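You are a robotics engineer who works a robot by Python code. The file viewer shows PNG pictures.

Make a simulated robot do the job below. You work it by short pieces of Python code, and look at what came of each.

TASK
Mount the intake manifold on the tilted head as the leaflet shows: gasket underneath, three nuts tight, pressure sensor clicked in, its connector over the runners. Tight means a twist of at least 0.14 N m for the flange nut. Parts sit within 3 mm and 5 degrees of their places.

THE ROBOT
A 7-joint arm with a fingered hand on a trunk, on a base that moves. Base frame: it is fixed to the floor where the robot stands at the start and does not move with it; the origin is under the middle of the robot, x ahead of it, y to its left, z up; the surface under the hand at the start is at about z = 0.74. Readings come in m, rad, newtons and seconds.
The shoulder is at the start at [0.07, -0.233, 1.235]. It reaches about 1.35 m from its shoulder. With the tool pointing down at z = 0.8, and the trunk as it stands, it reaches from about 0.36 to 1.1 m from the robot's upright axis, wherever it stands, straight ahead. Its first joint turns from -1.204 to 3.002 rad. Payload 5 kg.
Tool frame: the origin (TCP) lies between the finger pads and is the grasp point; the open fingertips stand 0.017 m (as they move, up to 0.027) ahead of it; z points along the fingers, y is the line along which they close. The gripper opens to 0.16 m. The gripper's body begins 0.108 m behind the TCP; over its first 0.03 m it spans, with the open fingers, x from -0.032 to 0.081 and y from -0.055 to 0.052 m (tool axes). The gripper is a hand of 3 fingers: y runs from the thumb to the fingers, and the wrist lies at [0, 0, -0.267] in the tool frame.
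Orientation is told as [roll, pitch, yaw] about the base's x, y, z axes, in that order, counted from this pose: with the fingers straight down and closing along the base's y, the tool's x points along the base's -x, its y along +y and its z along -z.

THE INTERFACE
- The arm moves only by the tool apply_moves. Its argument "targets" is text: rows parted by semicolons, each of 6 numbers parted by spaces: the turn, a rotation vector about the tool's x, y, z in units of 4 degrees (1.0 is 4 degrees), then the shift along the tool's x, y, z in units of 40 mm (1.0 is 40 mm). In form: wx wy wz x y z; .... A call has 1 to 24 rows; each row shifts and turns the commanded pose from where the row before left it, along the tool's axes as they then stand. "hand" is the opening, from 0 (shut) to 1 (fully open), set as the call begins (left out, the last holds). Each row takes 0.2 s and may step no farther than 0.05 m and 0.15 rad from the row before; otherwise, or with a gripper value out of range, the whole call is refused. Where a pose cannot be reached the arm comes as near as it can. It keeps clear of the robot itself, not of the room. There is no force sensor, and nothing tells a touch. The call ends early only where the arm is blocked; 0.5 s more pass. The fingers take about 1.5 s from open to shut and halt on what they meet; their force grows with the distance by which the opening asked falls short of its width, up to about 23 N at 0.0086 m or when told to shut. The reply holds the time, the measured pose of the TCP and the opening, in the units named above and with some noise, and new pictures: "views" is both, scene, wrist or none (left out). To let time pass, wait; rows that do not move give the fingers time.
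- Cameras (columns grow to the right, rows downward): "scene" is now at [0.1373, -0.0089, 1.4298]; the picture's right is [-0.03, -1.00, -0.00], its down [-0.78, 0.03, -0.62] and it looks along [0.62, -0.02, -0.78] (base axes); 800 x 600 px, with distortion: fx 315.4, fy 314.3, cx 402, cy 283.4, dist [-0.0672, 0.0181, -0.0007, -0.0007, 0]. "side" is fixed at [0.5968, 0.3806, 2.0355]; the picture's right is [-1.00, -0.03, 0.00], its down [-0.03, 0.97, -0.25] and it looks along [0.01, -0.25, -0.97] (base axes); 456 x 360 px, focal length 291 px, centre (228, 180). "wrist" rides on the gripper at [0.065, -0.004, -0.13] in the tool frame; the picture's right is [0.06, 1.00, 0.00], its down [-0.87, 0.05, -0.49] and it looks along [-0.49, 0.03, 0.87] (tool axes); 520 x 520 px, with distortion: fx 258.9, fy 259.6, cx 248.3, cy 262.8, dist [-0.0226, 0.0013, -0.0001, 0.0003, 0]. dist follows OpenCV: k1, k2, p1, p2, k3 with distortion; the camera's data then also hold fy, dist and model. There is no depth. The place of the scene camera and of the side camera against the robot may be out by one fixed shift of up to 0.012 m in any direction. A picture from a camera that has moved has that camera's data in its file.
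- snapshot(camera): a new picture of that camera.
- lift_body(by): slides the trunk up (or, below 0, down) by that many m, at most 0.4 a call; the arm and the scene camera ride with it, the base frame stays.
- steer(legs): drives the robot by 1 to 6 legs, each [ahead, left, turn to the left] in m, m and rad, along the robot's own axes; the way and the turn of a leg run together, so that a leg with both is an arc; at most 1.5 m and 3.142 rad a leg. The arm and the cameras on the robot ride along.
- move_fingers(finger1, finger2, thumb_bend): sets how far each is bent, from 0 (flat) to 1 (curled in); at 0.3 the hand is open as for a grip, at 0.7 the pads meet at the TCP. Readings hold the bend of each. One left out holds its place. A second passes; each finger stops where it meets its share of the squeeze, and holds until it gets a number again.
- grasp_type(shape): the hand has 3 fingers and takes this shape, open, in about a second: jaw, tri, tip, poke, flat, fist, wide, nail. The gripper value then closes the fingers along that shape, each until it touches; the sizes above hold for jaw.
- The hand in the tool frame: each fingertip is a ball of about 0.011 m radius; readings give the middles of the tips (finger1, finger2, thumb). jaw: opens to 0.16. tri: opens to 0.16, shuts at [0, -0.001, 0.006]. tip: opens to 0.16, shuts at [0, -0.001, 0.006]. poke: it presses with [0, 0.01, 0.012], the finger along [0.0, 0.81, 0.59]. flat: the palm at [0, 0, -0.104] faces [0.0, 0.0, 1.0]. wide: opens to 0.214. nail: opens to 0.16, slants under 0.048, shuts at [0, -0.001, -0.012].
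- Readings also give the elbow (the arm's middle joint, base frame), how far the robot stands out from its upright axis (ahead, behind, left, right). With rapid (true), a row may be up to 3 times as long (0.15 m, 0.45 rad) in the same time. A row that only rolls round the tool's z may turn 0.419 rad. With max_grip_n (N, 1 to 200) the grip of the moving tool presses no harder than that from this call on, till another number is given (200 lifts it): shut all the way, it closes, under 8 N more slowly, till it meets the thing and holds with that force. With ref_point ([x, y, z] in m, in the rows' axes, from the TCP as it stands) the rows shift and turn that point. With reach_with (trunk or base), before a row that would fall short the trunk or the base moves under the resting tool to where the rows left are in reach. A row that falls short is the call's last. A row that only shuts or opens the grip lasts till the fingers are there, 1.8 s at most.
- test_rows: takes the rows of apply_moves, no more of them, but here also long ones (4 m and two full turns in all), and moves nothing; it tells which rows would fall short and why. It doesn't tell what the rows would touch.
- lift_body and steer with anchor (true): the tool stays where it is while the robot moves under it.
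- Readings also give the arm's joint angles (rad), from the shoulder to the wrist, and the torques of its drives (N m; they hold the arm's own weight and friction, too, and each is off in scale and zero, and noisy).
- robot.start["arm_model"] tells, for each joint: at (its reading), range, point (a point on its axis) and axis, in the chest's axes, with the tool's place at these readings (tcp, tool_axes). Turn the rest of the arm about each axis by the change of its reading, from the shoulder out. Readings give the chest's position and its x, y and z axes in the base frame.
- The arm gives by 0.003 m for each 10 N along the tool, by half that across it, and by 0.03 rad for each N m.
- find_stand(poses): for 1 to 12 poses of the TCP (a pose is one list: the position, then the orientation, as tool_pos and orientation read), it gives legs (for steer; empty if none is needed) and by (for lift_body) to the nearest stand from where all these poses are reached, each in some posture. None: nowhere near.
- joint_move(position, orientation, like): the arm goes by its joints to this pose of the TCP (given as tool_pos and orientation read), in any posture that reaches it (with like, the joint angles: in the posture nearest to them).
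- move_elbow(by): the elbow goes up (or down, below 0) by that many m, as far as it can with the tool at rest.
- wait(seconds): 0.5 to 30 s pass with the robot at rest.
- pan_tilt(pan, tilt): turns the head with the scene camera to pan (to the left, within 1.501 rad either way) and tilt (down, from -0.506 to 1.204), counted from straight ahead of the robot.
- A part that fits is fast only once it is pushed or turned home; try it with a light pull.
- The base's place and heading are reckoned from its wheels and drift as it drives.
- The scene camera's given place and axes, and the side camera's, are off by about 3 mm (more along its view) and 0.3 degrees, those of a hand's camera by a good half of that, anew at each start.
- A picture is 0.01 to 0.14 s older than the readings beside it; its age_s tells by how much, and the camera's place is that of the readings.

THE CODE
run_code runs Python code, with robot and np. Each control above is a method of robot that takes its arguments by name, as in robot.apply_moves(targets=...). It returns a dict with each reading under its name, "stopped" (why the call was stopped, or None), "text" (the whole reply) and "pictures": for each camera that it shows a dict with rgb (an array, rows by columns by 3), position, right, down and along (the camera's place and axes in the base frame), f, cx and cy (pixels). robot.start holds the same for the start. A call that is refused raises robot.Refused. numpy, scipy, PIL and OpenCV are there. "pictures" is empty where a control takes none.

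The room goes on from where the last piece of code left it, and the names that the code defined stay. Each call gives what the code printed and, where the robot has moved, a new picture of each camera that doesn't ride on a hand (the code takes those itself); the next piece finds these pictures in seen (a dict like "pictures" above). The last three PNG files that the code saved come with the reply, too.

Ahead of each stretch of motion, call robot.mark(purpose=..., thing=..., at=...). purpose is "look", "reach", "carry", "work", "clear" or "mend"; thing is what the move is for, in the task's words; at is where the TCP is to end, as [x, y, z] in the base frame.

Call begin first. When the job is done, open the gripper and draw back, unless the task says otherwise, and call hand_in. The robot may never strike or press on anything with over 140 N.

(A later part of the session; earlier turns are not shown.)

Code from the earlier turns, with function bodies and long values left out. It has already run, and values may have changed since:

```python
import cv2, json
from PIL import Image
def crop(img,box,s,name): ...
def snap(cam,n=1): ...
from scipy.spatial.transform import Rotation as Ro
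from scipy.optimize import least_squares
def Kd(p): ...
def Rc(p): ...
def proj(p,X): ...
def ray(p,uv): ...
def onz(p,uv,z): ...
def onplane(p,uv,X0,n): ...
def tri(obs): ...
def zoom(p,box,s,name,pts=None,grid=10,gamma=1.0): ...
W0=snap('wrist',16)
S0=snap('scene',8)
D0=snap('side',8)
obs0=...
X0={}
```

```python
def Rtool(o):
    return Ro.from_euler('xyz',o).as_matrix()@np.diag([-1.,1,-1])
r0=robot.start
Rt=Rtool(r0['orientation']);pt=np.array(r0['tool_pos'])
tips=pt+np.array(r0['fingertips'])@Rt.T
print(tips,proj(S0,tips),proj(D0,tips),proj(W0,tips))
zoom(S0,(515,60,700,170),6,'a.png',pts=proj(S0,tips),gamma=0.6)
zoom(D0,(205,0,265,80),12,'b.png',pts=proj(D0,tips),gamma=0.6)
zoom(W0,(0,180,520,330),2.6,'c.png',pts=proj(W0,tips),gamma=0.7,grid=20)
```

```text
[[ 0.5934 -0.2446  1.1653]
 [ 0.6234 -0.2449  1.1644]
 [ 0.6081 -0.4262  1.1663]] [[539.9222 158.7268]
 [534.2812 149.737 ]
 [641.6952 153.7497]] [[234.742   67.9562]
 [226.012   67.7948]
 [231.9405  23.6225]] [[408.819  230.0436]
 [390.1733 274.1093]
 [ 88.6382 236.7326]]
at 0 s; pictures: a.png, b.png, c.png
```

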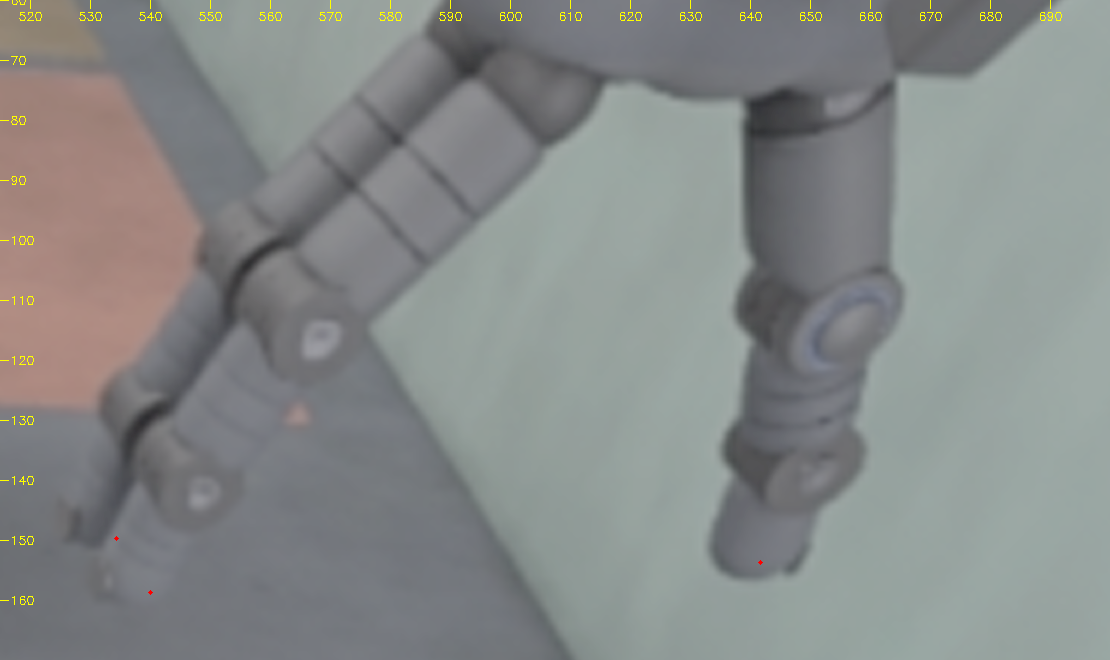

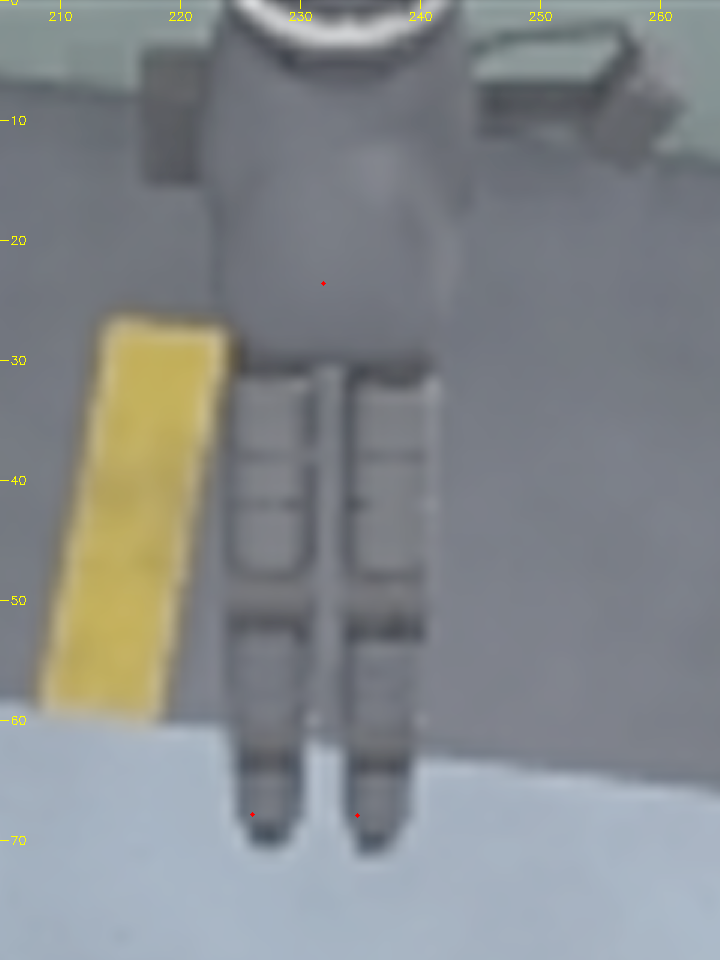

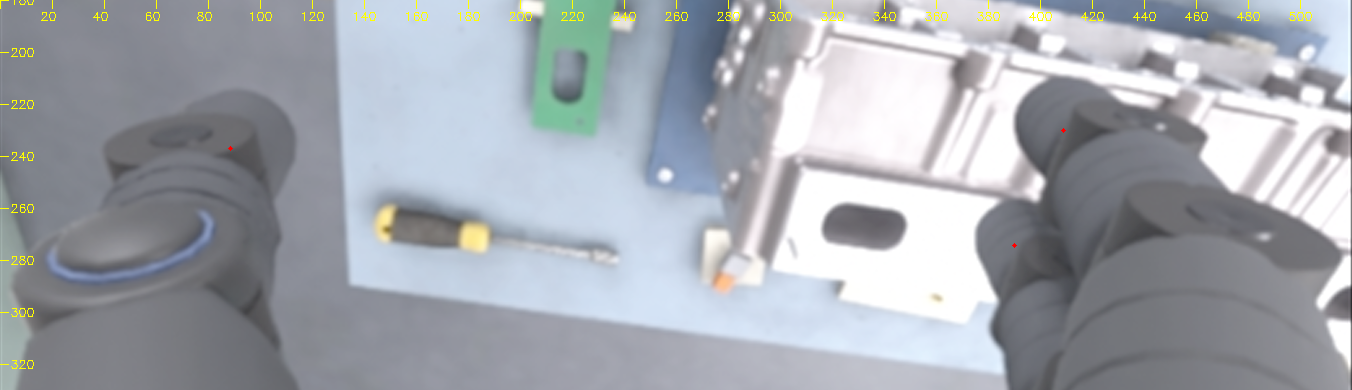

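```python
S0['cam']='scene';D0['cam']='side';W0['cam']='wrist'
_snap=snap
def snap(cam,n=1):
    q=_snap(cam,n);q['cam']=cam;del q['all'];return q
CAL=np.zeros(21)  # shift3, scene 6, side 6, wrist 6
SIG=np.r_[[.007]*3,[.002,.002,.004],[.004]*3,[.002,.002,.004],[.004]*3,[.001,.001,.002],[.0022]*3]
def cor(p,c=None):
    c=CAL if c is None else c
    i={'scene':3,'side':9,'wrist':15}[p['cam']]
    R=Rc(p)
    q={k:p[k] for k in p if k in('f','fy','cx','cy','dist','rgb')}
    q['position']=p['position']+c[i:i+3]@R+(c[:3] if p['cam']!='wrist' else 0)
    R2=Ro.from_rotvec(c[i+3:i+6]).as_matrix().T@R
    q['right'],q['down'],q['along']=R2
    return q
def BA(obs,known={},extra=None,sigpx=0.5,verbose=True):
    keys=[k for k in obs if k not in known]
    x0=np.r_[CAL,np.concatenate([tri([(cor(o[0]),o[1]) for o in obs[k]])[0] for k in keys])]
    pics={}
    for k in obs:
        for o in obs[k]: pics.setdefault(id(o[0]),[o[0],[],[],[]]); pics[id(o[0])][1].append(k); pics[id(o[0])][2].append(o[1]); pics[id(o[0])][3].append(o[2] if len(o)>2 else sigpx)
    def f(x,det=False):
        X=dict(zip(keys,x[21:].reshape(-1,3)));X.update(known)
        r=[x[:21]/SIG];D={}
        for p,ks,uv,s in pics.values():
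            e=np.atleast_2d(proj(cor(p,x[:21]),[X[k] for k in ks]))-np.array(uv)
            r.append((e/np.array(s)[:,None]).ravel())
            if det:
                for k,ee in zip(ks,e): D.setdefault(k,[]).append(ee.round(1))
        if extra: r.append(extra(X))
        return (X,D) if det else np.concatenate(r)
    r=least_squares(f,x0,x_scale=np.r_[SIG,np.ones(len(x0)-21)*.002],loss='soft_l1',f_scale=2)
    X,D=f(r.x,True)
    C=np.linalg.inv(r.jac.T@r.jac);sd=np.sqrt(np.diag(C))
    if verbose:
        print('cal',r.x[:21],'\nsd',sd[:21])
        for i,k in enumerate(keys): print(k,X[k],(sd[21+3*i:24+3*i]*1000).round(1),np.ravel(D[k]))
        for k in known:
            if k in D: print(k,np.ravel(D[k]))
    return r.x[:21],X
OBS=dict(obs0)
OBS['t1']=[(S0,(537,154.5),1.5),(D0,(236.2,67.8),.7)]
OBS['t2']=[(D0,(227.3,67.3),.7)]
OBS['t3']=[(S0,(640.5,150),1.5)]
KNOWN={'t1':tips[0],'t2':tips[1],'t3':tips[2]}
c,X=BA(OBS,KNOWN)
```

```text
cal [ 0.0026 -0.0082 -0.0076  0.0007  0.0006  0.0018 -0.0026  0.002  -0.0031 -0.0004  0.     -0.0006 -0.0038 -0.0001 -0.0005  0.      0.0008 -0.0005
 -0.0014 -0.0004  0.0007] 
sd [0.0031 0.0031 0.0038 0.0018 0.0019 0.003  0.0033 0.0027 0.0023 0.0019 0.0018 0.0036 0.0024 0.0026 0.0029 0.0009 0.001  0.0017 0.002  0.002  0.0019]
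P1 [0.76   0.1101 0.9824] [2.7 2.6 2.9] [ 0.1 -0.1  0.1  0.2]
P2 [0.7475 0.0038 0.9831] [2.6 2.2 2.9] [ 0. -0.  0.  0.]
P3 [ 0.7359 -0.1023  0.983 ] [2.6 1.9 2.9] [ 0. -0.  0.  0.]
P4 [ 0.7239 -0.2069  0.983 ] [1.8 1.3 2.4] [ 0.2  0.1 -0.   0.1  0.1  0.1]
sL [0.7528 0.1551 1.0082] [2.7 2.8 2.8] [-0.3  0.2 -0.2 -0.6]
sM [ 0.7307 -0.0486  1.0046] [2.6 2.1 2.8] [-0.4  0.2 -0.1 -0.8]
sR [ 0.7331 -0.2444  1.0079] [2.7 1.9 2.8] [ 0. -0.  0.  0.]
sRb [ 0.7362 -0.246   0.981 ] [1.9 1.2 2.5] [ 0.1  0.5 -0.1 -0.5  0.2  0.2]
gF [ 0.7605 -0.3817  0.7624] [2.8 1.9 5. ] [0.1 0.1 0.1 0.1]
gM [ 0.5637 -0.3858  0.7612] [1.6 1.7 4.1] [ 0.  -0.1 -0.4  0.1 -0.  -0.2]
gN [ 0.3585 -0.3604  0.7626] [2.3 3.5 6.9] [ 0.  -0.   0.   0.1]
gc1 [ 0.7735 -0.3682  0.762 ] [3.  1.8 5.1] [0.1 0.1 0.  0. ]
gc2 [ 0.7678 -0.4234  0.7618] [2.6 2.1 4.8] [-0.   0.   0.1  0.  -0.   0.1]
gc3 [ 0.3504 -0.3214  0.7595] [2.3 3.2 6.9] [ 0.  -0.   0.   0.1]
gc4 [ 0.3448 -0.3755  0.7631] [2.3 3.7 7.1] [ 0.2 -0.1  0.   0.4]
mL [0.5298 0.3629 0.7546] [2.7 4.  4.6] [ 0.1 -0.   0.1  0.1]
mM [0.4828 0.1629 0.7545] [2.6 3.1 4.8] [ 0.  -0.   0.   0.1]
mR [ 0.4657 -0.0339  0.7557] [1.7 2.2 3.9] [-0.1 -0.1 -0.1 -0.1]
boss [0.5141 0.0601 0.878 ] [2.4 2.5 3.8] [ 0.2 -0.1  0.2  0.5]
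screwNR [ 0.6067 -0.2824  0.7568] [1.8 1.5 4.2] [-0. -0. -0. -0.]
screwNL [0.6633 0.2227 0.7578] [2.4 3.9 4.4] [-0.1 -0.1 -0.1 -0.1]
screwFR [ 0.8086 -0.305   0.758 ] [3.  1.7 5.6] [ 0.1  0.1 -0.   0.1]
tabFR [ 0.9551 -0.6141  0.7462] [4.8 4.2 6.3] [-0.1 -0.1 -0.2 -0.4  0.1 -0.3]
conn [ 0.9145 -0.2412  0.7688] [3.5 1.8 5. ] [ 0.1  0.1 -0.   0. ]
sens [ 0.8924 -0.2309  0.7713] [3.3 1.8 4.9] [-0.1 -0.   0.  -0. ]
nutA [ 0.887  -0.0579  0.818 ] [3.5 2.6 4.6] [ 1.4  0.6 -0.3  0.5]
t1 [-0.2 -0.5 -0.5 -0.3]
t2 [-0.4  0. ]
t3 [ 0.1 -0.5]
at 0 s; pictures: none, as the robot has not moved
```

```python
OBS['nutB']=[(D0,(159.6,163)),(W0,(360.2,294.4))]; OBS.pop('nutA')
OBS['fFL']=[(S0,(318.2,182.3)),(D0,(174.6,193))]
OBS['fNL']=[(S0,(312.3,198.7)),(D0,(192,195.3))]
OBS['fFR']=[(S0,(493.5,189.8),1),(D0,(195.3,93)),(W0,(297,283.5))]
OBS['fNR']=[(S0,(497.5,206.3),1),(D0,(209,94.5),1),(W0,(308.5,245))]
c,X=BA(OBS,KNOWN,verbose=False); CAL=c
for k in ['nutB','fFL','fNL','fFR','fNR']: print(k,X[k],tri([(cor(o[0]),o[1]) for o in OBS[k]])[1])
# rectified top views
def rect(p,O,u,v,ur,vr,res):
    a=np.arange(ur[0],ur[1],res);b=np.arange(vr[0],vr[1],res)
    A,B=np.meshgrid(a,b)
    Pp=np.array(O)+A[...,None]*np.array(u)+B[...,None]*np.array(v)
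    uv=fproj(p,Pp.reshape(-1,3)).reshape(A.shape+(2,)).astype(np.float32)
    return cv2.remap(p['rgb'],uv[...,0],uv[...,1],cv2.INTER_CUBIC)
def fproj(p,X):
    K,d=Kd(p);Y=(np.atleast_2d(X)-p['position'])@Rc(p).T
    x=Y[:,0]/Y[:,2];y=Y[:,1]/Y[:,2];r2=x*x+y*y
    k=1+d[0]*r2+d[1]*r2*r2+d[4]*r2**3
    xd=x*k+2*d[2]*x*y+d[3]*(r2+2*x*x);yd=y*k+d[2]*(r2+2*y*y)+2*d[3]*x*y
    return np.c_[K[0,0]*xd+K[0,2],K[1,1]*yd+K[1,2]]
def proj(p,X): return fproj(p,np.array(X,float)).squeeze()
gu=np.array([0.9938,-0.1111,0]);gv=np.array([-0.1111,-0.9938,0])
ims=[rect(cor(p),[0.559,-0.372,0.762],gu,gv,(-.23,.23),(-.06,.06),.00033) for p in (S0,W0,D0)]
Image.fromarray(np.vstack(ims)).save('a.png')
```

```text
nutB [ 0.9256 -0.0241  0.7607] [-0. -0.  0. -0.]
fFL [0.8027 0.1604 0.9818] [ 0.3 -0.2  0.2  0.5]
fNL [0.7389 0.1657 0.9812] [ 0.1 -0.1  0.1  0.2]
fFR [ 0.7539 -0.2532  0.9839] [ 0.5  0.2 -0.7 -0.1  0.3 -0.1]
fNR [ 0.6913 -0.2472  0.9836] [0.2 0.6 1.  0.1 0.  0.7]
at 0 s; pictures: a.png
```

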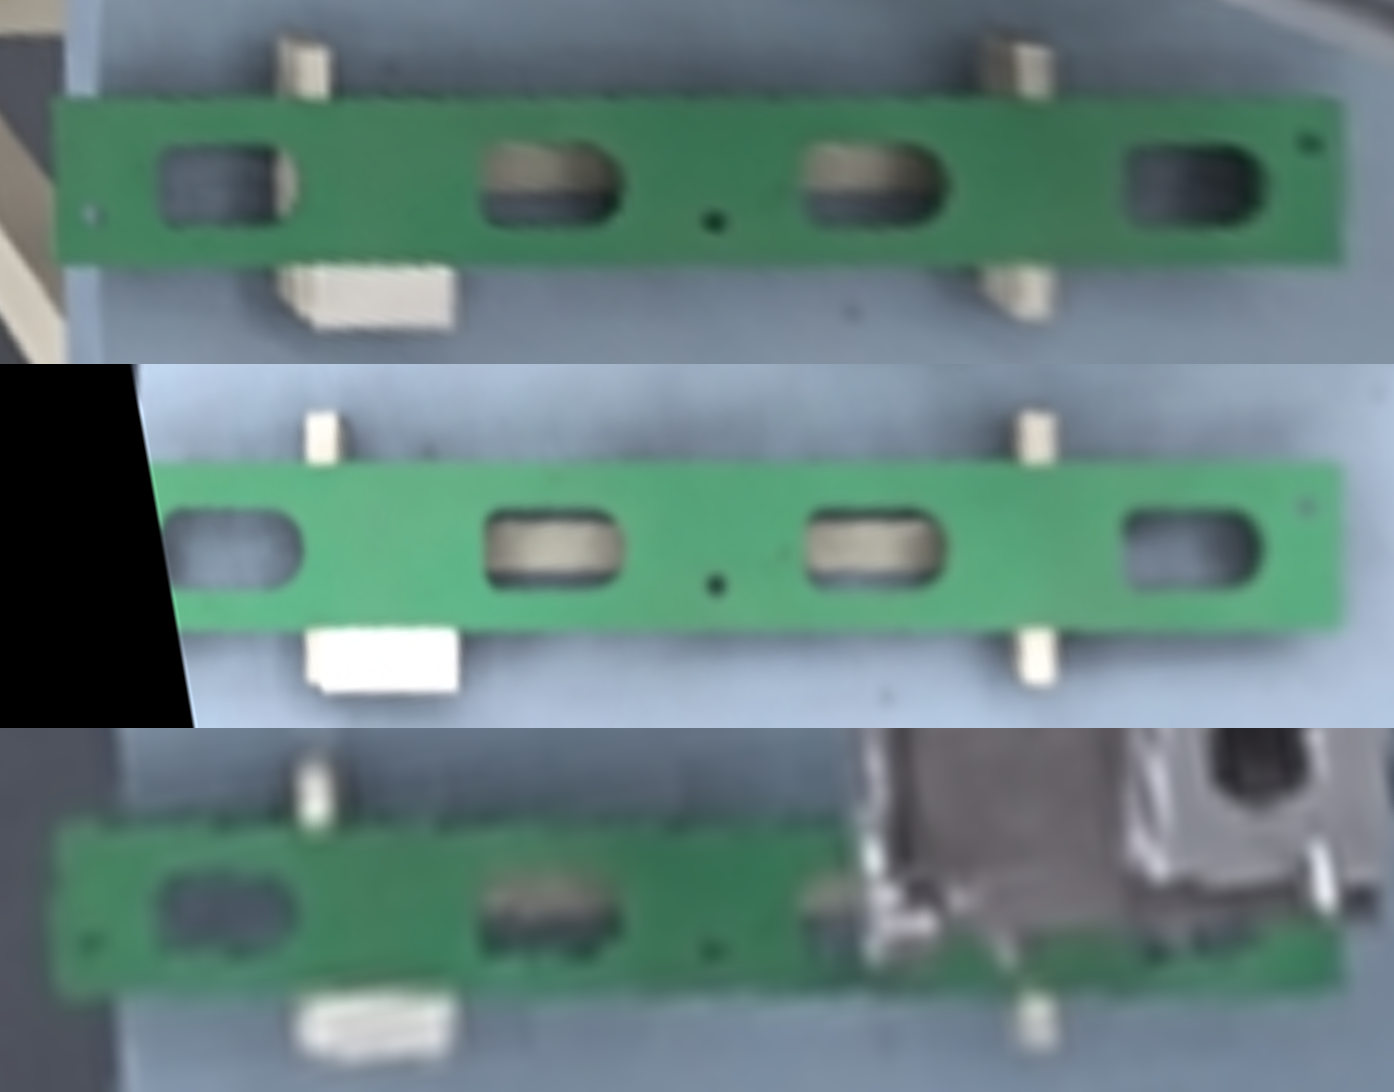

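```python
for i in range(4):
    p=robot.snapshot(camera='wrist')['pictures']['wrist'];print(repr(p['position']),p['right'],p['along'])
print([a for a in dir(robot) if not a.startswith('_')])
from scipy.spatial.transform import Slerp
from scipy.interpolate import CubicSpline, PchipInterpolator
def Ryaw(deg,roll=0,pitch=0): return Rtool(np.radians([roll,pitch,deg]))
def ori(R): return Ro.from_matrix(R@np.diag([-1.,1,-1])).as_euler('xyz')
CMD=[np.array(robot.start['tool_pos']),Rtool([0,0,0])]
LAST=robot.start
def rows_from(poses,start=None):
    p,R=start or CMD;rows=[]
    for q,Q in poses:
        w=Ro.from_matrix(R.T@Q).as_rotvec()/np.radians(4);t=R.T@(q-p)/0.04
        rows.append(' '.join('%.5f'%a for a in np.r_[w,t]));p,R=q,Q
    return rows
def plan(wps,v=0.04,w=0.12,start=None,ease=True):
    p0,R0=start or CMD
    ps=[p0]+[np.array(a[0],float) for a in wps];Rs=[R0]
    for a in wps: Rs.append(a[1] if a[1] is not None else Rs[-1])
    L=[0]
    for i in range(1,len(ps)):
        L.append(L[-1]+max(np.linalg.norm(ps[i]-ps[i-1])/v,Ro.from_matrix(Rs[i-1].T@Rs[i]).magnitude()/w,1e-3))
    L=np.array(L);f=PchipInterpolator(L,np.array(ps)) if len(ps)>2 else (lambda s:ps[0]+(ps[1]-ps[0])*s/L[-1])
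    sl=Slerp(L,Ro.from_matrix(Rs))
    n=max(1,int(np.ceil(L[-1]-1e-6)))+(1 if ease and L[-1]>2 else 0)
    while True:
        wt=np.ones(n)
        if ease and n>2: wt[0]=.55;wt[-1]=.45
        s=np.minimum(np.cumsum(wt)/wt.sum()*L[-1],L[-1])
        out=[(np.array(f(a)),sl(a).as_matrix()) for a in s]
        pr=[(p0,R0)]+out
        if all(np.linalg.norm(pr[i+1][0]-pr[i][0])<.0495 and Ro.from_matrix(pr[i][1].T@pr[i+1][1]).magnitude()<.148 for i in range(n)): return out
        n+=1
def show(r):
    print('t',r['clock'],'pos',r['tool_pos'],'ori',np.degrees(r['orientation']).round(2),'w',r['width'],'stopped',r['stopped'])
    print('  err mm',((np.array(r['tool_pos'])-CMD[0])*1000).round(1),'deg',np.degrees(Ro.from_matrix(Rtool(r['orientation'])@CMD[1].T).as_rotvec()).round(2),'q',r['joint angles'])
    print('  tips',r['fingertips'],'tq',r['joint torques'])
def run(poses,hand=None,quiet=False,**kw):
    global CMD,LAST
    for i in range(0,len(poses),24):
        ch=poses[i:i+24]
        a=dict(targets='; '.join(rows_from(ch)),**kw)
        if hand is not None and i==0: a['hand']=hand
        r=robot.apply_moves(**a);LAST=r
        CMD=[ch[-1][0].copy(),ch[-1][1].copy()]
        if r['stopped']: print(r['text']);break
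    if not quiet: show(r)
    return r
def go(wps,v=0.04,w=0.12,hand=None,**kw): return run(plan(wps,v,w),hand,**kw)
def test(poses):
    r=robot.test_rows(targets='; '.join(rows_from(poses)));print(r['text']);return r
GY=-6.38
r=test([(np.array([0.559,-0.372,0.9]),Ryaw(GY)),(np.array([0.559,-0.372,0.77]),Ryaw(GY)),(np.array([0.559,-0.372,1.06]),Ryaw(GY)),(np.array([0.65,-0.2,1.08]),Ryaw(-50)),(np.array([0.742,-0.044,1.06]),Ryaw(-96.5)),(np.array([0.742,-0.044,1.0]),Ryaw(-96.5))])
print(r)
```

```text
array([ 0.5437, -0.3391,  1.3012]) [-0.0614  0.9981  0.0015] [ 0.49    0.0315 -0.8712]
array([ 0.5437, -0.3391,  1.3012]) [-0.0614  0.9981  0.0015] [ 0.49    0.0315 -0.8712]
array([ 0.5437, -0.3391,  1.3012]) [-0.0614  0.9981  0.0015] [ 0.49    0.0315 -0.8712]
array([ 0.5437, -0.3391,  1.3012]) [-0.0614  0.9981  0.0015] [ 0.49    0.0315 -0.8712]
['Refused', 'start']
would fall short: row 5, 6 (row 5: joint 2, 5 at its end (1 is at the shoulder); short by 0.09 m and 0.401 rad; another posture of the arm reaches the last pose; with reach_with the robot looks for a place from which the rows are in reach)
fingertips at the last pose, as now bent (base frame): [[0.832, -0.039, 0.995], [0.829, -0.068, 0.995], [0.65, -0.033, 0.997]]
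{'stopped': None, 'text': 'would fall short: row 5, 6 (row 5: joint 2, 5 at its end (1 is at the shoulder); short by 0.09 m and 0.401 rad; another posture of the arm reaches the last pose; with reach_with the robot looks for a place from which the rows are in reach)\nfingertips at the last pose, as now bent (base frame): [[0.832, -0.039, 0.995], [0.829, -0.068, 0.995], [0.65, -0.033, 0.997]]', 'would fall short': 'row 5, 6 (row 5: joint 2, 5 at its end (1 is at the shoulder); short by 0.09 m and 0.401 rad; another posture of the arm reaches the last pose; with reach_with the robot looks for a place from which the rows are in reach)', 'fingertips at the last pose, as now bent (base frame)': [[0.832, -0.039, 0.995], [0.829, -0.068, 0.995], [0.65, -0.033, 0.997]], 'pictures': {}}
at 0 s; pictures: scene, side
```

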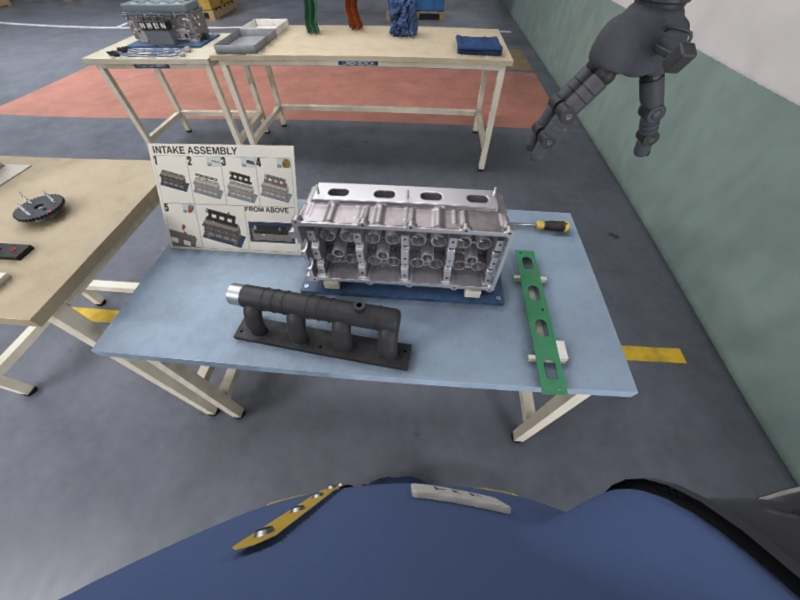

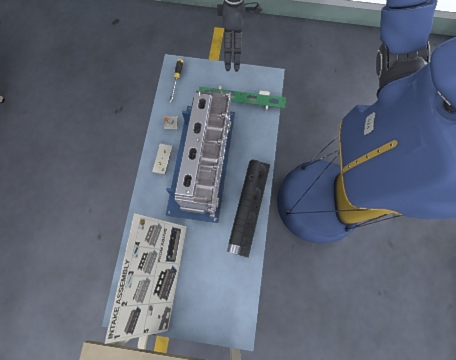

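```python
AM=robot.start['arm_model'];Q0=np.array(AM['at']);RNG=np.array(AM['range']);AX=np.array(AM['axis']);AX/=np.linalg.norm(AX,axis=1)[:,None];PT=np.array(AM['point'])
TA=np.array(AM['tool_axes']).T
def rod(a,t):
    K=np.array([[0,-a[2],a[1]],[a[2],0,-a[0]],[-a[1],a[0],0]]);return np.eye(3)+np.sin(t)*K+(1-np.cos(t))*K@K
def fk(q,allp=False):
    R=np.eye(3);t=np.zeros(3);pts=[];axs=[]
    for i in range(7):
        pts.append(R@PT[i]+t);axs.append(R@AX[i])
        Ri=rod(AX[i],q[i]-Q0[i]);ti=PT[i]-Ri@PT[i]
        t=R@ti+t;R=R@Ri
    p=R@np.array(AM['tcp'])+t
    return (p,R@TA,np.array(pts),np.array(axs)) if allp else (p,R@TA)
CH0=np.array(robot.start['chest position']);CA0=np.array(robot.start['chest axes']).T
print(CA0@fk(Q0)[0]+CH0)
from scipy.optimize import minimize
def ik(p,R,dz=0,q0=None,dxy=(0,0),wm=1e-3):
    pc=CA0.T@(np.array(p)-CH0-[dxy[0],dxy[1],dz]);Rc_=CA0.T@R
    mid=RNG.mean(1);half=(RNG[:,1]-RNG[:,0])/2
    def f(q):
        a,B=fk(q);return np.r_[(a-pc),0.3*Ro.from_matrix(B@Rc_.T).as_rotvec(),wm*((q-mid)/half)**5]
    r=least_squares(f,np.clip(Q0 if q0 is None else q0,RNG[:,0]+1e-3,RNG[:,1]-1e-3),bounds=(RNG[:,0],RNG[:,1]))
    q=r.x;return q,np.linalg.norm(r.fun[:6]),np.minimum(q-RNG[:,0],RNG[:,1]-q).min(),CA0@fk(q,True)[2][3]+CH0+[0,0,dz]
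poses={'gask':([0.559,-0.372,0.77],GY),'gaskup':([0.742,-0.044,1.06],-96.5),'gset':([0.742,-0.044,1.0],-96.5),'mani':([0.53,0.16,0.85],-102),'manup':([0.775,-0.05,1.16],-96.5),'nut':([0.92,-0.03,0.77],0),'drvL':([0.75,0.155,1.2],0),'drvR':([0.736,-0.246,1.2],0)}
for dz in (0,0.1,0.2,0.3):
    print('dz',dz)
    for k,(p,y) in poses.items():
        q,e,m,el=ik(p,Ryaw(y),dz);print('  ',k,q.round(2),'err %.4f margin %.2f'%(e,m),el.round(2))
```

```text
[ 0.6051 -0.3302  1.1755]
dz 0
   gask [-0.96  2.32  0.4   2.22 -0.79 -0.04  1.24] err 0.0000 margin 0.19 [ 0.41 -0.64  1.43]
   gaskup [-1.15  2.57  1.38  1.88 -1.36  0.33  3.  ] err 0.0534 margin 0.00 [ 0.52 -0.51  1.43]
   gset [-1.15  2.57  1.26  1.91 -1.24  0.3   3.  ] err 0.0578 margin 0.00 [ 0.52 -0.51  1.42]
   mani [-1.15  2.57  0.93  2.28 -0.57  0.    3.  ] err 0.2333 margin 0.00 [ 0.52 -0.51  1.41]
   manup [-1.1   2.57  1.47  1.78 -1.47  0.4   2.93] err 0.0649 margin 0.00 [ 0.51 -0.51  1.45]
   nut [-1.15  2.57  0.8   1.79 -0.62  0.15  1.22] err 0.1889 margin 0.00 [ 0.52 -0.52  1.41]
   drvL [-1.11  2.57  1.54  1.92 -1.17  0.38  1.52] err 0.1802 margin 0.00 [ 0.51 -0.51  1.45]
   drvR [-0.66  2.57  0.87  1.78 -1.3   0.68  1.03] err 0.0000 margin 0.00 [ 0.39 -0.51  1.6 ]
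dz 0.1
   gask [-1.14  2.4   0.35  2.12 -0.62 -0.14  1.22] err 0.0000 margin 0.01 [ 0.47 -0.6   1.48]
   gaskup [-1.15  2.57  1.18  1.92 -1.15  0.27  3.  ] err 0.0634 margin 0.00 [ 0.52 -0.51  1.52]
   gset [-1.15  2.57  1.06  1.95 -1.01  0.21  3.  ] err 0.0756 margin 0.00 [ 0.52 -0.51  1.52]
   mani [-1.15  2.57  0.75  2.31 -0.42 -0.11  3.  ] err 0.2538 margin 0.00 [ 0.52 -0.52  1.51]
   manup [-1.15  2.57  1.36  1.84 -1.34  0.32  2.97] err 0.0593 margin 0.00 [ 0.52 -0.51  1.53]
   nut [-1.15  2.57  0.67  1.83 -0.47  0.09  1.21] err 0.2384 margin 0.00 [ 0.52 -0.52  1.5 ]
   drvL [-1.15  2.57  1.43  1.97 -1.07  0.3   1.52] err 0.1761 margin 0.00 [ 0.52 -0.51  1.53]
   drvR [-0.79  2.52  0.89  1.86 -1.23  0.53  1.11] err 0.0000 margin 0.05 [ 0.42 -0.54  1.65]
dz 0.2
   gask [-1.15  2.57  0.08  2.08 -0.24 -0.13  1.21] err 0.0623 margin 0.00 [ 0.52 -0.54  1.59]
   gaskup [-1.15  2.57  0.98  1.96 -0.92  0.17  3.  ] err 0.0862 margin 0.00 [ 0.52 -0.51  1.61]
   gset [-1.15  2.57  0.86  1.99 -0.78  0.11  3.  ] err 0.1064 margin 0.00 [ 0.52 -0.51  1.61]
   mani [-1.15  2.57  0.63  2.32 -0.33 -0.15  3.  ] err 0.2934 margin 0.00 [ 0.52 -0.52  1.6 ]
   manup [-1.15  2.57  1.17  1.89 -1.13  0.25  3.  ] err 0.0679 margin 0.00 [ 0.52 -0.51  1.62]
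   nut [-1.15  2.57  0.56  1.86 -0.36  0.05  1.2 ] err 0.2992 margin 0.00 [ 0.52 -0.52  1.6 ]
   drvL [-1.15  2.57  1.27  2.01 -0.93  0.22  1.52] err 0.1833 margin 0.00 [ 0.52 -0.51  1.62]
   drvR [-0.92  2.5   0.87  1.9  -1.15  0.39  1.16] err 0.0000 margin 0.07 [ 0.46 -0.55  1.7 ]
dz 0.3
   gask [-1.15  2.57  0.01  2.06 -0.14 -0.11  1.17] err 0.1562 margin 0.00 [ 0.52 -0.54  1.69]
   gaskup [-1.15  2.57  0.79  2.   -0.69  0.08  3.  ] err 0.1231 margin 0.00 [ 0.52 -0.52  1.71]
   gset [-1.15  2.57  0.69  2.02 -0.58  0.03  3.  ] err 0.1529 margin 0.00 [ 0.52 -0.52  1.7 ]
   mani [-1.15  2.57  0.54  2.31 -0.27 -0.16  3.  ] err 0.3490 margin 0.00 [ 0.52 -0.52  1.7 ]
   manup [-1.15  2.57  0.97  1.92 -0.91  0.17  3.  ] err 0.0908 margin 0.00 [ 0.52 -0.51  1.71]
   nut [-1.15  2.57  0.47  1.88 -0.28  0.02  1.18] err 0.3688 margin 0.00 [ 0.52 -0.52  1.7 ]
   drvL [-1.15  2.57  1.1   2.04 -0.77  0.14  1.5 ] err 0.2029 margin 0.00 [ 0.52 -0.51  1.72]
   drvR [-1.04  2.51  0.82  1.9  -1.05  0.27  1.18] err 0.0000 margin 0.06 [ 0.49 -0.54  1.75]
at 0 s; pictures: none, as the robot has not moved
```

```python
import time
def ikfast(pc,Rc_,q0,it=60):
    q=np.array(q0,float);mid=RNG.mean(1);half=(RNG[:,1]-RNG[:,0])/2
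    for k in range(it):
        p,R,pts,axs=fk(q,True)
        e=np.r_[pc-p,0.3*Ro.from_matrix(Rc_@R.T).as_rotvec()]
        J=np.vstack([np.cross(axs,p-pts).T,0.3*axs.T])
        Ji=J.T@np.linalg.inv(J@J.T+1e-4*np.eye(6))
        g=-((q-mid)/half)**7/half*0.3
        dq=Ji@e+(np.eye(7)-np.linalg.pinv(J)@J)@g*(1 if k<it-10 else 0)
        m=np.abs(dq).max()
        if m>0.4:dq*=0.4/m
        q=np.clip(q+dq,RNG[:,0],RNG[:,1])
    return q,np.linalg.norm(e)
rs=np.random.RandomState(0)
def ikall(p,R,dz=0,dxy=(0,0),n=14,head=0):
    Rz=Ro.from_euler('z',head).as_matrix()
    pc=CA0.T@(Rz.T@(np.array(p)-[dxy[0],dxy[1],0])-CH0-[0,0,dz]);Rc_=CA0.T@Rz.T@R;out=[]
    for i in range(n):
        q,e=ikfast(pc,Rc_,Q0 if i==0 else rs.uniform(RNG[:,0],RNG[:,1]))
        if e<1e-3 and not any(np.abs(q-o[0]).max()<.5 for o in out):
            out.append((q,np.minimum(q-RNG[:,0],RNG[:,1]-q).min(),CA0@fk(q,True)[2][3]+CH0+[0,0,dz]))
    return sorted(out,key=lambda o:-o[1])
t=time.time()
for dz in (-0.2,0,0.15,0.3):
    print('dz',dz)
    for k,(p,y) in poses.items():
        for q,m,el in ikall(p,Ryaw(y),dz)[:2]: print('  ',k,q.round(2),'margin %.2f'%m,el.round(2))
print(time.time()-t)
```

```text
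dz -0.2
   gask [-0.58  2.25  0.49  2.29 -1.04  0.28  1.27] margin 0.22 [ 0.3  -0.66  1.32]
   gask [ 2.31  1.06 -2.26  2.28 -1.33  0.24  1.24] margin 0.13 [ 0.31 -0.71  1.22]
   gset [ 2.38  0.32 -2.1   1.7  -1.24  0.72  2.98] margin 0.03 [ 0.46 -0.38  1.41]
   mani [ 2.33  0.05 -1.98  2.06 -0.89  0.51 -2.48] margin 0.45 [ 0.49 -0.23  1.41]
   manup [ 2.59  0.14 -2.33  1.41 -1.28  1.07  2.7 ] margin 0.18 [ 0.39 -0.29  1.5 ]
   nut [ 1.99  0.17 -2.19  1.27 -1.17  0.55  1.09] margin 0.30 [ 0.59 -0.3   1.24]
   drvL [ 2.64 -0.17 -2.37  1.21 -1.11  1.31  1.24] margin 0.20 [ 0.36 -0.11  1.5 ]
   drvR [ 2.75  0.31 -2.56  1.51 -1.33  1.09  0.75] margin 0.01 [ 0.3  -0.39  1.52]
dz 0
   gask [ 1.76  1.1  -2.07  2.2  -1.25 -0.13  1.17] margin 0.22 [ 0.35 -0.72  1.27]
   gask [-0.97  2.31  0.42  2.22 -0.8  -0.04  1.24] margin 0.18 [ 0.41 -0.64  1.43]
   mani [ 1.93  0.02 -2.    2.04 -1.04  0.14 -2.52] margin 0.42 [ 0.6  -0.21  1.42]
   manup [ 2.31  0.32 -2.11  1.65 -1.24  0.67  2.94] margin 0.06 [ 0.49 -0.38  1.59]
   nut [ 1.71  0.18 -2.13  1.2  -1.11  0.31  1.06] margin 0.35 [ 0.63 -0.3   1.29]
   drvL [ 2.37 -0.   -2.11  1.48 -1.12  0.84  1.46] margin 0.35 [ 0.47 -0.2   1.62]
   drvR [ 2.5   0.56 -2.31  1.79 -1.26  0.7   1.04] margin 0.21 [ 0.38 -0.51  1.61]
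dz 0.15
   gask [ 1.29  1.08 -1.81  2.03 -1.18 -0.33  1.01] margin 0.29 [ 0.35 -0.71  1.29]
   gask [ 1.74 -0.3   2.47  2.06  0.73 -0.21  1.66] margin 0.10 [ 0.61 -0.09  1.45]
   mani [ 1.67 -0.01 -2.08  1.92 -1.05 -0.07 -2.62] margin 0.39 [ 0.63 -0.2   1.42]
   manup [ 2.08  0.37 -2.04  1.72 -1.22  0.42  3.  ] margin 0.00 [ 0.55 -0.4   1.63]
   nut [ 1.45  0.16 -1.98  1.   -1.14  0.12  0.9 ] margin 0.32 [ 0.62 -0.29  1.3 ]
   nut [ 0.62 -0.14 -0.19  1.18 -0.01 -1.81 -1.33] margin 0.20 [ 0.42 -0.15  0.95]
   drvL [ 2.16  0.03 -2.06  1.57 -1.1   0.59  1.54] margin 0.36 [ 0.55 -0.22  1.68]
   drvR [ 2.27  0.65 -2.23  1.88 -1.22  0.45  1.14] margin 0.25 [ 0.44 -0.55  1.67]
   drvR [-0.83  2.52  0.85  1.89 -1.16  0.47  1.15] margin 0.05 [ 0.44 -0.54  1.68]
dz 0.3
   gask [ 1.16  0.96 -1.96  1.81 -0.9  -0.38  0.87] margin 0.56 [ 0.39 -0.67  1.38]
   gask [-0.01 -0.14  0.5   1.83 -0.59 -1.79 -1.38] margin 0.22 [ 0.1  -0.17  0.98]
   gaskup [ 1.66  0.4  -1.95  1.73 -1.22  0.03  3.  ] margin 0.00 [ 0.6  -0.42  1.57]
   gset [ 1.55  0.39 -1.93  1.67 -1.21 -0.05  2.96] margin 0.04 [ 0.6  -0.42  1.51]
   mani [ 1.41 -0.01 -2.13  1.73 -1.04 -0.24 -2.78] margin 0.22 [ 0.62 -0.2   1.43]
   mani [ 0.17 -0.01 -0.86  1.78  0.37 -1.92  0.71] margin 0.09 [ 0.19 -0.2   0.99]
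   manup [ 1.83  0.38 -2.    1.71 -1.22  0.19  2.99] margin 0.01 [ 0.59 -0.41  1.66]
   nut [ 0.78 -0.02 -0.35  0.68 -1.01 -1.3  -0.3 ] margin 0.38 [ 0.49 -0.21  1.16]
   nut [ 1.19  0.05 -1.82  0.62 -1.11 -0.01  0.62] margin 0.35 [ 0.59 -0.22  1.32]
   drvL [ 1.93  0.04 -2.04  1.58 -1.11  0.36  1.54] margin 0.36 [ 0.6  -0.22  1.72]
   drvR [ 2.    0.69 -2.15  1.89 -1.19  0.22  1.15] margin 0.28 [ 0.49 -0.57  1.7 ]
   drvR [-1.03  2.52  0.8   1.91 -1.03  0.28  1.19] margin 0.05 [ 0.49 -0.54  1.76]
28.05277419090271
at 0 s; pictures: none, as the robot has not moved
```

```python
QB=np.array([2.0,0.5,-2.05,1.8,-1.15,0.3,0.])
def ikB(p,R,dz=0,dxy=(0,0),q0=None):
    pc=CA0.T@(np.array(p)-[dxy[0],dxy[1],0]-CH0-[0,0,dz]);Rc_=CA0.T@R
    q0=(QB if q0 is None else q0).copy();q0[6]=np.clip(((1.2-ori(R)[2]+np.pi)%(2*np.pi))-np.pi,-3,3)
    q,e=ikfast(pc,Rc_,q0);pts=fk(q,True)[2]@CA0.T+CH0+[dxy[0],dxy[1],dz]
    return q,e,np.minimum(q-RNG[:,0],RNG[:,1]-q).min(),pts
def segd(a,b,c,d):
    A=a+np.linspace(0,1,40)[:,None]*(b-a);B=c+np.linspace(0,1,40)[:,None]*(d-c)
    return np.linalg.norm(A[:,None]-B[None],axis=2).min()
PLa=np.array([0.80,0.15,1.075]);PLb=np.array([0.757,-0.23,1.075])
poses={'gask':([0.559,-0.372,0.77],173.6),'gaskup':([0.742,-0.044,1.08],83.5),'gset':([0.742,-0.044,1.0],83.5),'mani':([0.53,0.16,0.85],77.4),'manup':([0.775,-0.05,1.16],83.5),'nut':([0.91,0.0,0.77],180),'nut2':([0.90,-0.08,0.77],180),'sens':([0.89,-0.23,0.78],90),'drvL':([0.75,0.155,1.2],0),'drvR':([0.736,-0.246,1.2],0),'drvup':([0.736,0,1.32],0),'drvpick':([0.87,-0.52,0.76],90)}
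for dxy in ((0,0),(0.08,0)):
  for dz in (0,0.1,0.2):
    print('dxy',dxy,'dz',dz)
    for k,(p,y) in poses.items():
        q,e,m,pts=ikB(p,Ryaw(y),dz,dxy)
        print('  ',k,q.round(2),'e %.3f m %.2f'%(e,m),pts[3].round(2),'clear %.3f'%min(segd(pts[3],pts[4],PLa,PLb),segd(pts[4],pts[5],PLa,PLb)))
```

```text
dxy (0, 0) dz 0
   gask [ 1.78  1.09 -2.11  2.2  -1.23 -0.12 -1.97] e 0.000 m 0.24 [ 0.36 -0.72  1.28] clear 0.241
   gaskup [ 2.25  0.34 -2.13  1.8  -1.13  0.55 -0.06] e 0.000 m 0.33 [ 0.5  -0.39  1.56] clear 0.274
   gset [ 2.13  0.36 -2.11  1.82 -1.12  0.43 -0.04] e 0.000 m 0.34 [ 0.54 -0.4   1.5 ] clear 0.195
   mani [ 1.92  0.02 -1.99  2.04 -1.06  0.14  0.63] e 0.000 m 0.41 [ 0.6  -0.21  1.41] clear 0.273
   manup [ 2.35  0.29 -2.18  1.67 -1.16  0.7  -0.17] e 0.000 m 0.31 [ 0.47 -0.37  1.6 ] clear 0.352
   nut [ 1.7   0.15 -2.11  1.21 -1.13  0.3  -2.05] e 0.000 m 0.34 [ 0.63 -0.28  1.29] clear 0.101
   nut2 [ 1.72  0.28 -2.11  1.31 -1.12  0.26 -2.09] e 0.000 m 0.34 [ 0.62 -0.36  1.3 ] clear 0.103
   sens [ 1.73  0.5  -2.1   1.39 -1.15  0.22 -0.67] e 0.000 m 0.31 [ 0.57 -0.47  1.3 ] clear 0.116
   drvL [ 2.37 -0.   -2.11  1.48 -1.12  0.85  1.46] e 0.000 m 0.35 [ 0.47 -0.2   1.62] clear 0.395
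   drvR [ 2.5   0.56 -2.31  1.79 -1.26  0.7   1.04] e 0.000 m 0.21 [ 0.38 -0.51  1.61] clear 0.393
   drvup [ 2.58  0.17 -2.23  1.56 -1.18  0.99  1.24] e 0.000 m 0.28 [ 0.39 -0.3   1.69] clear 0.514
   drvpick [ 1.69  0.81 -2.08  1.26 -1.19  0.2  -1.1 ] e 0.000 m 0.28 [ 0.48 -0.62  1.27] clear 0.295
dxy (0, 0) dz 0.1
   gask [ 1.51  1.08 -2.    2.1  -1.16 -0.26 -2.06] e 0.000 m 0.31 [ 0.37 -0.71  1.3 ] clear 0.240
   gaskup [ 2.1   0.36 -2.11  1.82 -1.12  0.4  -0.04] e 0.000 m 0.34 [ 0.54 -0.4   1.59] clear 0.274
   gset [ 1.97  0.36 -2.1   1.81 -1.12  0.27 -0.04] e 0.000 m 0.35 [ 0.57 -0.4   1.53] clear 0.195
   mani [ 1.73  0.01 -2.03  1.97 -1.09 -0.02  0.57] e 0.000 m 0.38 [ 0.63 -0.2   1.41] clear 0.273
   manup [ 2.21  0.33 -2.15  1.72 -1.14  0.54 -0.12] e 0.000 m 0.33 [ 0.52 -0.38  1.64] clear 0.352
   nut [ 1.55  0.13 -2.06  1.1  -1.11  0.2  -2.12] e 0.000 m 0.35 [ 0.63 -0.27  1.31] clear 0.109
   nut2 [ 1.56  0.27 -2.06  1.21 -1.1   0.16 -2.16] e 0.000 m 0.36 [ 0.62 -0.35  1.31] clear 0.112
   sens [ 1.57  0.49 -2.03  1.3  -1.13  0.12 -0.73] e 0.000 m 0.34 [ 0.58 -0.47  1.32] clear 0.125
   drvL [ 2.24  0.02 -2.07  1.55 -1.1   0.67  1.52] e 0.000 m 0.36 [ 0.52 -0.21  1.67] clear 0.395
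   drvR [ 2.35  0.62 -2.25  1.86 -1.23  0.54  1.11] e 0.000 m 0.24 [ 0.42 -0.54  1.65] clear 0.393
   drvup [ 2.44  0.24 -2.15  1.68 -1.15  0.8   1.36] e 0.000 m 0.32 [ 0.44 -0.33  1.75] clear 0.514
   drvpick [ 1.51  0.79 -1.98  1.16 -1.13  0.13 -1.16] e 0.000 m 0.33 [ 0.49 -0.61  1.29] clear 0.302
dxy (0, 0) dz 0.2
   gask [ 1.28  1.04 -1.91  1.96 -1.06 -0.36 -2.17] e 0.000 m 0.40 [ 0.37 -0.7   1.33] clear 0.240
   gaskup [ 1.94  0.37 -2.1   1.81 -1.12  0.24 -0.05] e 0.000 m 0.35 [ 0.58 -0.4   1.61] clear 0.274
   gset [ 1.8   0.37 -2.08  1.77 -1.11  0.13 -0.08] e 0.000 m 0.35 [ 0.6  -0.4   1.54] clear 0.195
   mani [ 1.54  0.01 -2.06  1.86 -1.11 -0.16  0.47] e 0.000 m 0.36 [ 0.63 -0.21  1.4 ] clear 0.273
   manup [ 2.06  0.35 -2.12  1.74 -1.13  0.39 -0.1 ] e 0.000 m 0.34 [ 0.56 -0.39  1.67] clear 0.352
   nut [ 1.4   0.09 -2.03  0.93 -1.09  0.13 -2.23] e 0.000 m 0.38 [ 0.62 -0.25  1.32] clear 0.114
   nut2 [ 1.41  0.23 -2.02  1.06 -1.07  0.09 -2.25] e 0.000 m 0.40 [ 0.62 -0.33  1.33] clear 0.117
   sens [ 1.41  0.46 -1.96  1.16 -1.09  0.04 -0.83] e 0.000 m 0.37 [ 0.58 -0.45  1.33] clear 0.131
   drvL [ 2.09  0.03 -2.06  1.59 -1.1   0.51  1.55] e 0.000 m 0.37 [ 0.57 -0.22  1.7 ] clear 0.395
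   drvR [ 2.19  0.67 -2.21  1.9  -1.2   0.37  1.15] e 0.000 m 0.26 [ 0.46 -0.56  1.68] clear 0.393
   drvup [ 2.3   0.27 -2.12  1.76 -1.13  0.63  1.43] e 0.000 m 0.34 [ 0.49 -0.35  1.79] clear 0.514
   drvpick [ 1.34  0.73 -1.91  1.02 -1.06  0.1  -1.23] e 0.000 m 0.40 [ 0.5  -0.58  1.32] clear 0.304
dxy (0.08, 0) dz 0
   gask [ 1.77  1.18 -2.11  2.36 -1.26 -0.2  -1.9 ] e 0.000 m 0.15 [ 0.39 -0.74  1.26] clear 0.239
   gaskup [ 2.29  0.4  -2.08  1.99 -1.12  0.52  0.09] e 0.000 m 0.35 [ 0.56 -0.42  1.57] clear 0.274
   gset [ 2.16  0.4  -2.08  2.02 -1.11  0.38  0.11] e 0.000 m 0.36 [ 0.6  -0.42  1.52] clear 0.195
   mani [ 1.92 -0.03 -1.95  2.17 -1.06  0.08  0.8 ] e 0.000 m 0.34 [ 0.68 -0.18  1.42] clear 0.273
   manup [ 2.4   0.37 -2.12  1.87 -1.15  0.67 -0.03] e 0.000 m 0.32 [ 0.53 -0.41  1.61] clear 0.352
   nut [ 1.73  0.23 -2.08  1.47 -1.11  0.2  -1.9 ] e 0.000 m 0.35 [ 0.7  -0.33  1.31] clear 0.116
   nut2 [ 1.74  0.37 -2.09  1.56 -1.12  0.16 -1.95] e 0.000 m 0.35 [ 0.68 -0.4   1.31] clear 0.118
   sens [ 1.76  0.6  -2.09  1.64 -1.15  0.13 -0.55] e 0.000 m 0.32 [ 0.63 -0.52  1.31] clear 0.128
   drvL [ 2.41  0.06 -2.01  1.68 -1.09  0.79  1.62] e 0.000 m 0.37 [ 0.54 -0.23  1.64] clear 0.395
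   drvR [ 2.57  0.65 -2.27  1.99 -1.27  0.68  1.16] e 0.000 m 0.20 [ 0.42 -0.55  1.61] clear 0.393
   drvup [ 2.63  0.26 -2.13  1.75 -1.18  0.95  1.39] e 0.000 m 0.29 [ 0.44 -0.34  1.7 ] clear 0.514
   drvpick [ 1.72  0.96 -2.07  1.51 -1.2   0.11 -1.02] e 0.000 m 0.27 [ 0.5  -0.67  1.27] clear 0.304
dxy (0.08, 0) dz 0.1
   gask [ 1.46  1.16 -1.99  2.25 -1.18 -0.35 -2.  ] e 0.000 m 0.26 [ 0.4  -0.73  1.29] clear 0.237
   gaskup [ 2.13  0.4  -2.08  2.02 -1.11  0.35  0.11] e 0.000 m 0.36 [ 0.61 -0.42  1.6 ] clear 0.274
   gset [ 2.    0.4  -2.08  2.01 -1.11  0.21  0.1 ] e 0.000 m 0.36 [ 0.64 -0.42  1.54] clear 0.195
   mani [ 1.73 -0.05 -2.02  2.1  -1.09 -0.08  0.74] e 0.000 m 0.36 [ 0.71 -0.17  1.41] clear 0.273
   manup [ 2.25  0.39 -2.1   1.93 -1.13  0.5   0.03] e 0.000 m 0.34 [ 0.58 -0.42  1.65] clear 0.352
   nut [ 1.57  0.22 -2.05  1.38 -1.1   0.09 -1.97] e 0.000 m 0.36 [ 0.71 -0.32  1.32] clear 0.122
   nut2 [ 1.58  0.36 -2.05  1.47 -1.1   0.05 -2.02] e 0.000 m 0.37 [ 0.69 -0.4   1.32] clear 0.123
   sens [ 1.58  0.59 -2.03  1.55 -1.12  0.02 -0.61] e 0.000 m 0.34 [ 0.64 -0.52  1.32] clear 0.132
   drvL [ 2.27  0.07 -2.    1.75 -1.08  0.62  1.68] e 0.000 m 0.39 [ 0.59 -0.24  1.68] clear 0.395
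   drvR [ 2.41  0.71 -2.22  2.06 -1.24  0.51  1.23] e 0.000 m 0.23 [ 0.46 -0.58  1.65] clear 0.393
   drvup [ 2.48  0.31 -2.07  1.87 -1.14  0.77  1.51] e 0.000 m 0.33 [ 0.5  -0.37  1.76] clear 0.514
   drvpick [ 1.52  0.93 -1.97  1.42 -1.13  0.03 -1.07] e 0.000 m 0.33 [ 0.51 -0.66  1.3 ] clear 0.310
dxy (0.08, 0) dz 0.2
   gask [ 1.2   1.12 -1.89  2.11 -1.06 -0.46 -2.14] e 0.000 m 0.40 [ 0.4  -0.72  1.32] clear 0.238
   gaskup [ 1.96  0.4  -2.08  2.01 -1.11  0.18  0.1 ] e 0.000 m 0.36 [ 0.65 -0.42  1.62] clear 0.274
   gset [ 1.82  0.4  -2.08  1.97 -1.11  0.06  0.07] e 0.000 m 0.36 [ 0.67 -0.42  1.55] clear 0.195
   mani [ 1.53 -0.04 -2.07  1.99 -1.12 -0.23  0.64] e 0.000 m 0.34 [ 0.71 -0.18  1.4 ] clear 0.269
   manup [ 2.09  0.4  -2.09  1.95 -1.11  0.33  0.04] e 0.000 m 0.35 [ 0.62 -0.42  1.68] clear 0.352
   nut [ 1.41  0.2  -2.    1.24 -1.08 -0.   -2.07] e 0.000 m 0.38 [ 0.7  -0.31  1.33] clear 0.126
   nut2 [ 1.42  0.33 -2.    1.33 -1.07 -0.03 -2.12] e 0.000 m 0.39 [ 0.68 -0.38  1.34] clear 0.126
   sens [ 1.41  0.57 -1.95  1.42 -1.09 -0.07 -0.7 ] e 0.000 m 0.38 [ 0.63 -0.5   1.34] clear 0.134
   drvL [ 2.12  0.07 -2.01  1.78 -1.07  0.46  1.71] e 0.000 m 0.39 [ 0.64 -0.24  1.72] clear 0.395
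   drvR [ 2.23  0.74 -2.19  2.1  -1.21  0.34  1.27] e 0.000 m 0.25 [ 0.51 -0.59  1.68] clear 0.393
   drvup [ 2.34  0.33 -2.05  1.95 -1.11  0.6   1.59] e 0.000 m 0.35 [ 0.55 -0.38  1.8 ] clear 0.514
   drvpick [ 1.33  0.88 -1.88  1.29 -1.05 -0.01 -1.14] e 0.000 m 0.41 [ 0.52 -0.64  1.33] clear 0.312
at 0 s; pictures: none, as the robot has not moved
```

```python
tp=np.array([0.559,-0.372,1.08])
q,e,m,pts=ikB(tp,Ryaw(173.62));print(q,e,m)
for s in np.linspace(0,1,11):
    p,R,pts,_=fk(Q0+(q-Q0)*s,True);print((CA0@p+CH0).round(3),(CA0@R)[:,2].round(2),(CA0@pts[3]+CH0).round(2))
```

```text
[ 2.563   1.0004 -2.3361  2.2512 -1.3655  0.4476 -1.9306] 1.908552904055136e-16 0.10062178017458545
[ 0.605 -0.33   1.176] [ 0. -0. -1.] [ 0.24 -0.55  1.66]
[ 0.566 -0.456  1.205] [ 0.11  0.06 -0.99] [ 0.11 -0.63  1.63]
[ 0.519 -0.535  1.188] [ 0.19  0.16 -0.97] [ 0.02 -0.69  1.56]
[ 0.49  -0.561  1.139] [ 0.23  0.3  -0.93] [-0.03 -0.74  1.46]
[ 0.488 -0.538  1.084] [ 0.24  0.43 -0.87] [-0.03 -0.77  1.36]
[ 0.505 -0.482  1.042] [ 0.19  0.54 -0.82] [ 0.02 -0.79  1.29]
[ 0.527 -0.413  1.021] [ 0.11  0.59 -0.8 ] [ 0.09 -0.8   1.24]
[ 0.543 -0.352  1.017] [ 0.02  0.55 -0.83] [ 0.17 -0.79  1.25]
[ 0.552 -0.319  1.023] [-0.04  0.43 -0.9 ] [ 0.24 -0.76  1.3 ]
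[ 0.557 -0.325  1.042] [-0.04  0.24 -0.97] [ 0.28 -0.73  1.39]
[ 0.559 -0.372  1.08 ] [-0. -0. -1.] [ 0.27 -0.69  1.49]
at 0 s; pictures: none, as the robot has not moved
```

```python
robot.mark(purpose='reach',thing='gasket',at=[0.559,-0.372,0.77])
tp=np.array([0.559,-0.378,1.07]);Rg=Ryaw(173.62)
q,e,m,pts=ikB(tp,Rg)
r=robot.joint_move(position=tp.tolist(),orientation=ori(Rg).tolist(),like=q.tolist())
CMD=[tp.copy(),Rg.copy()];show(r);print(r['text'])
W1=snap('wrist',12)
zoom(W1,(0,0,520,520),2,'a.png',grid=40)
```

```text
Traceback (most recent call last):
  File "code15", line 5, in <module>
    r=robot.joint_move(position=tp.tolist(),orientation=ori(Rg).tolist(),like=q.tolist())
Refused: it found no way there; nothing moved
at 0 s; pictures: scene, side
```

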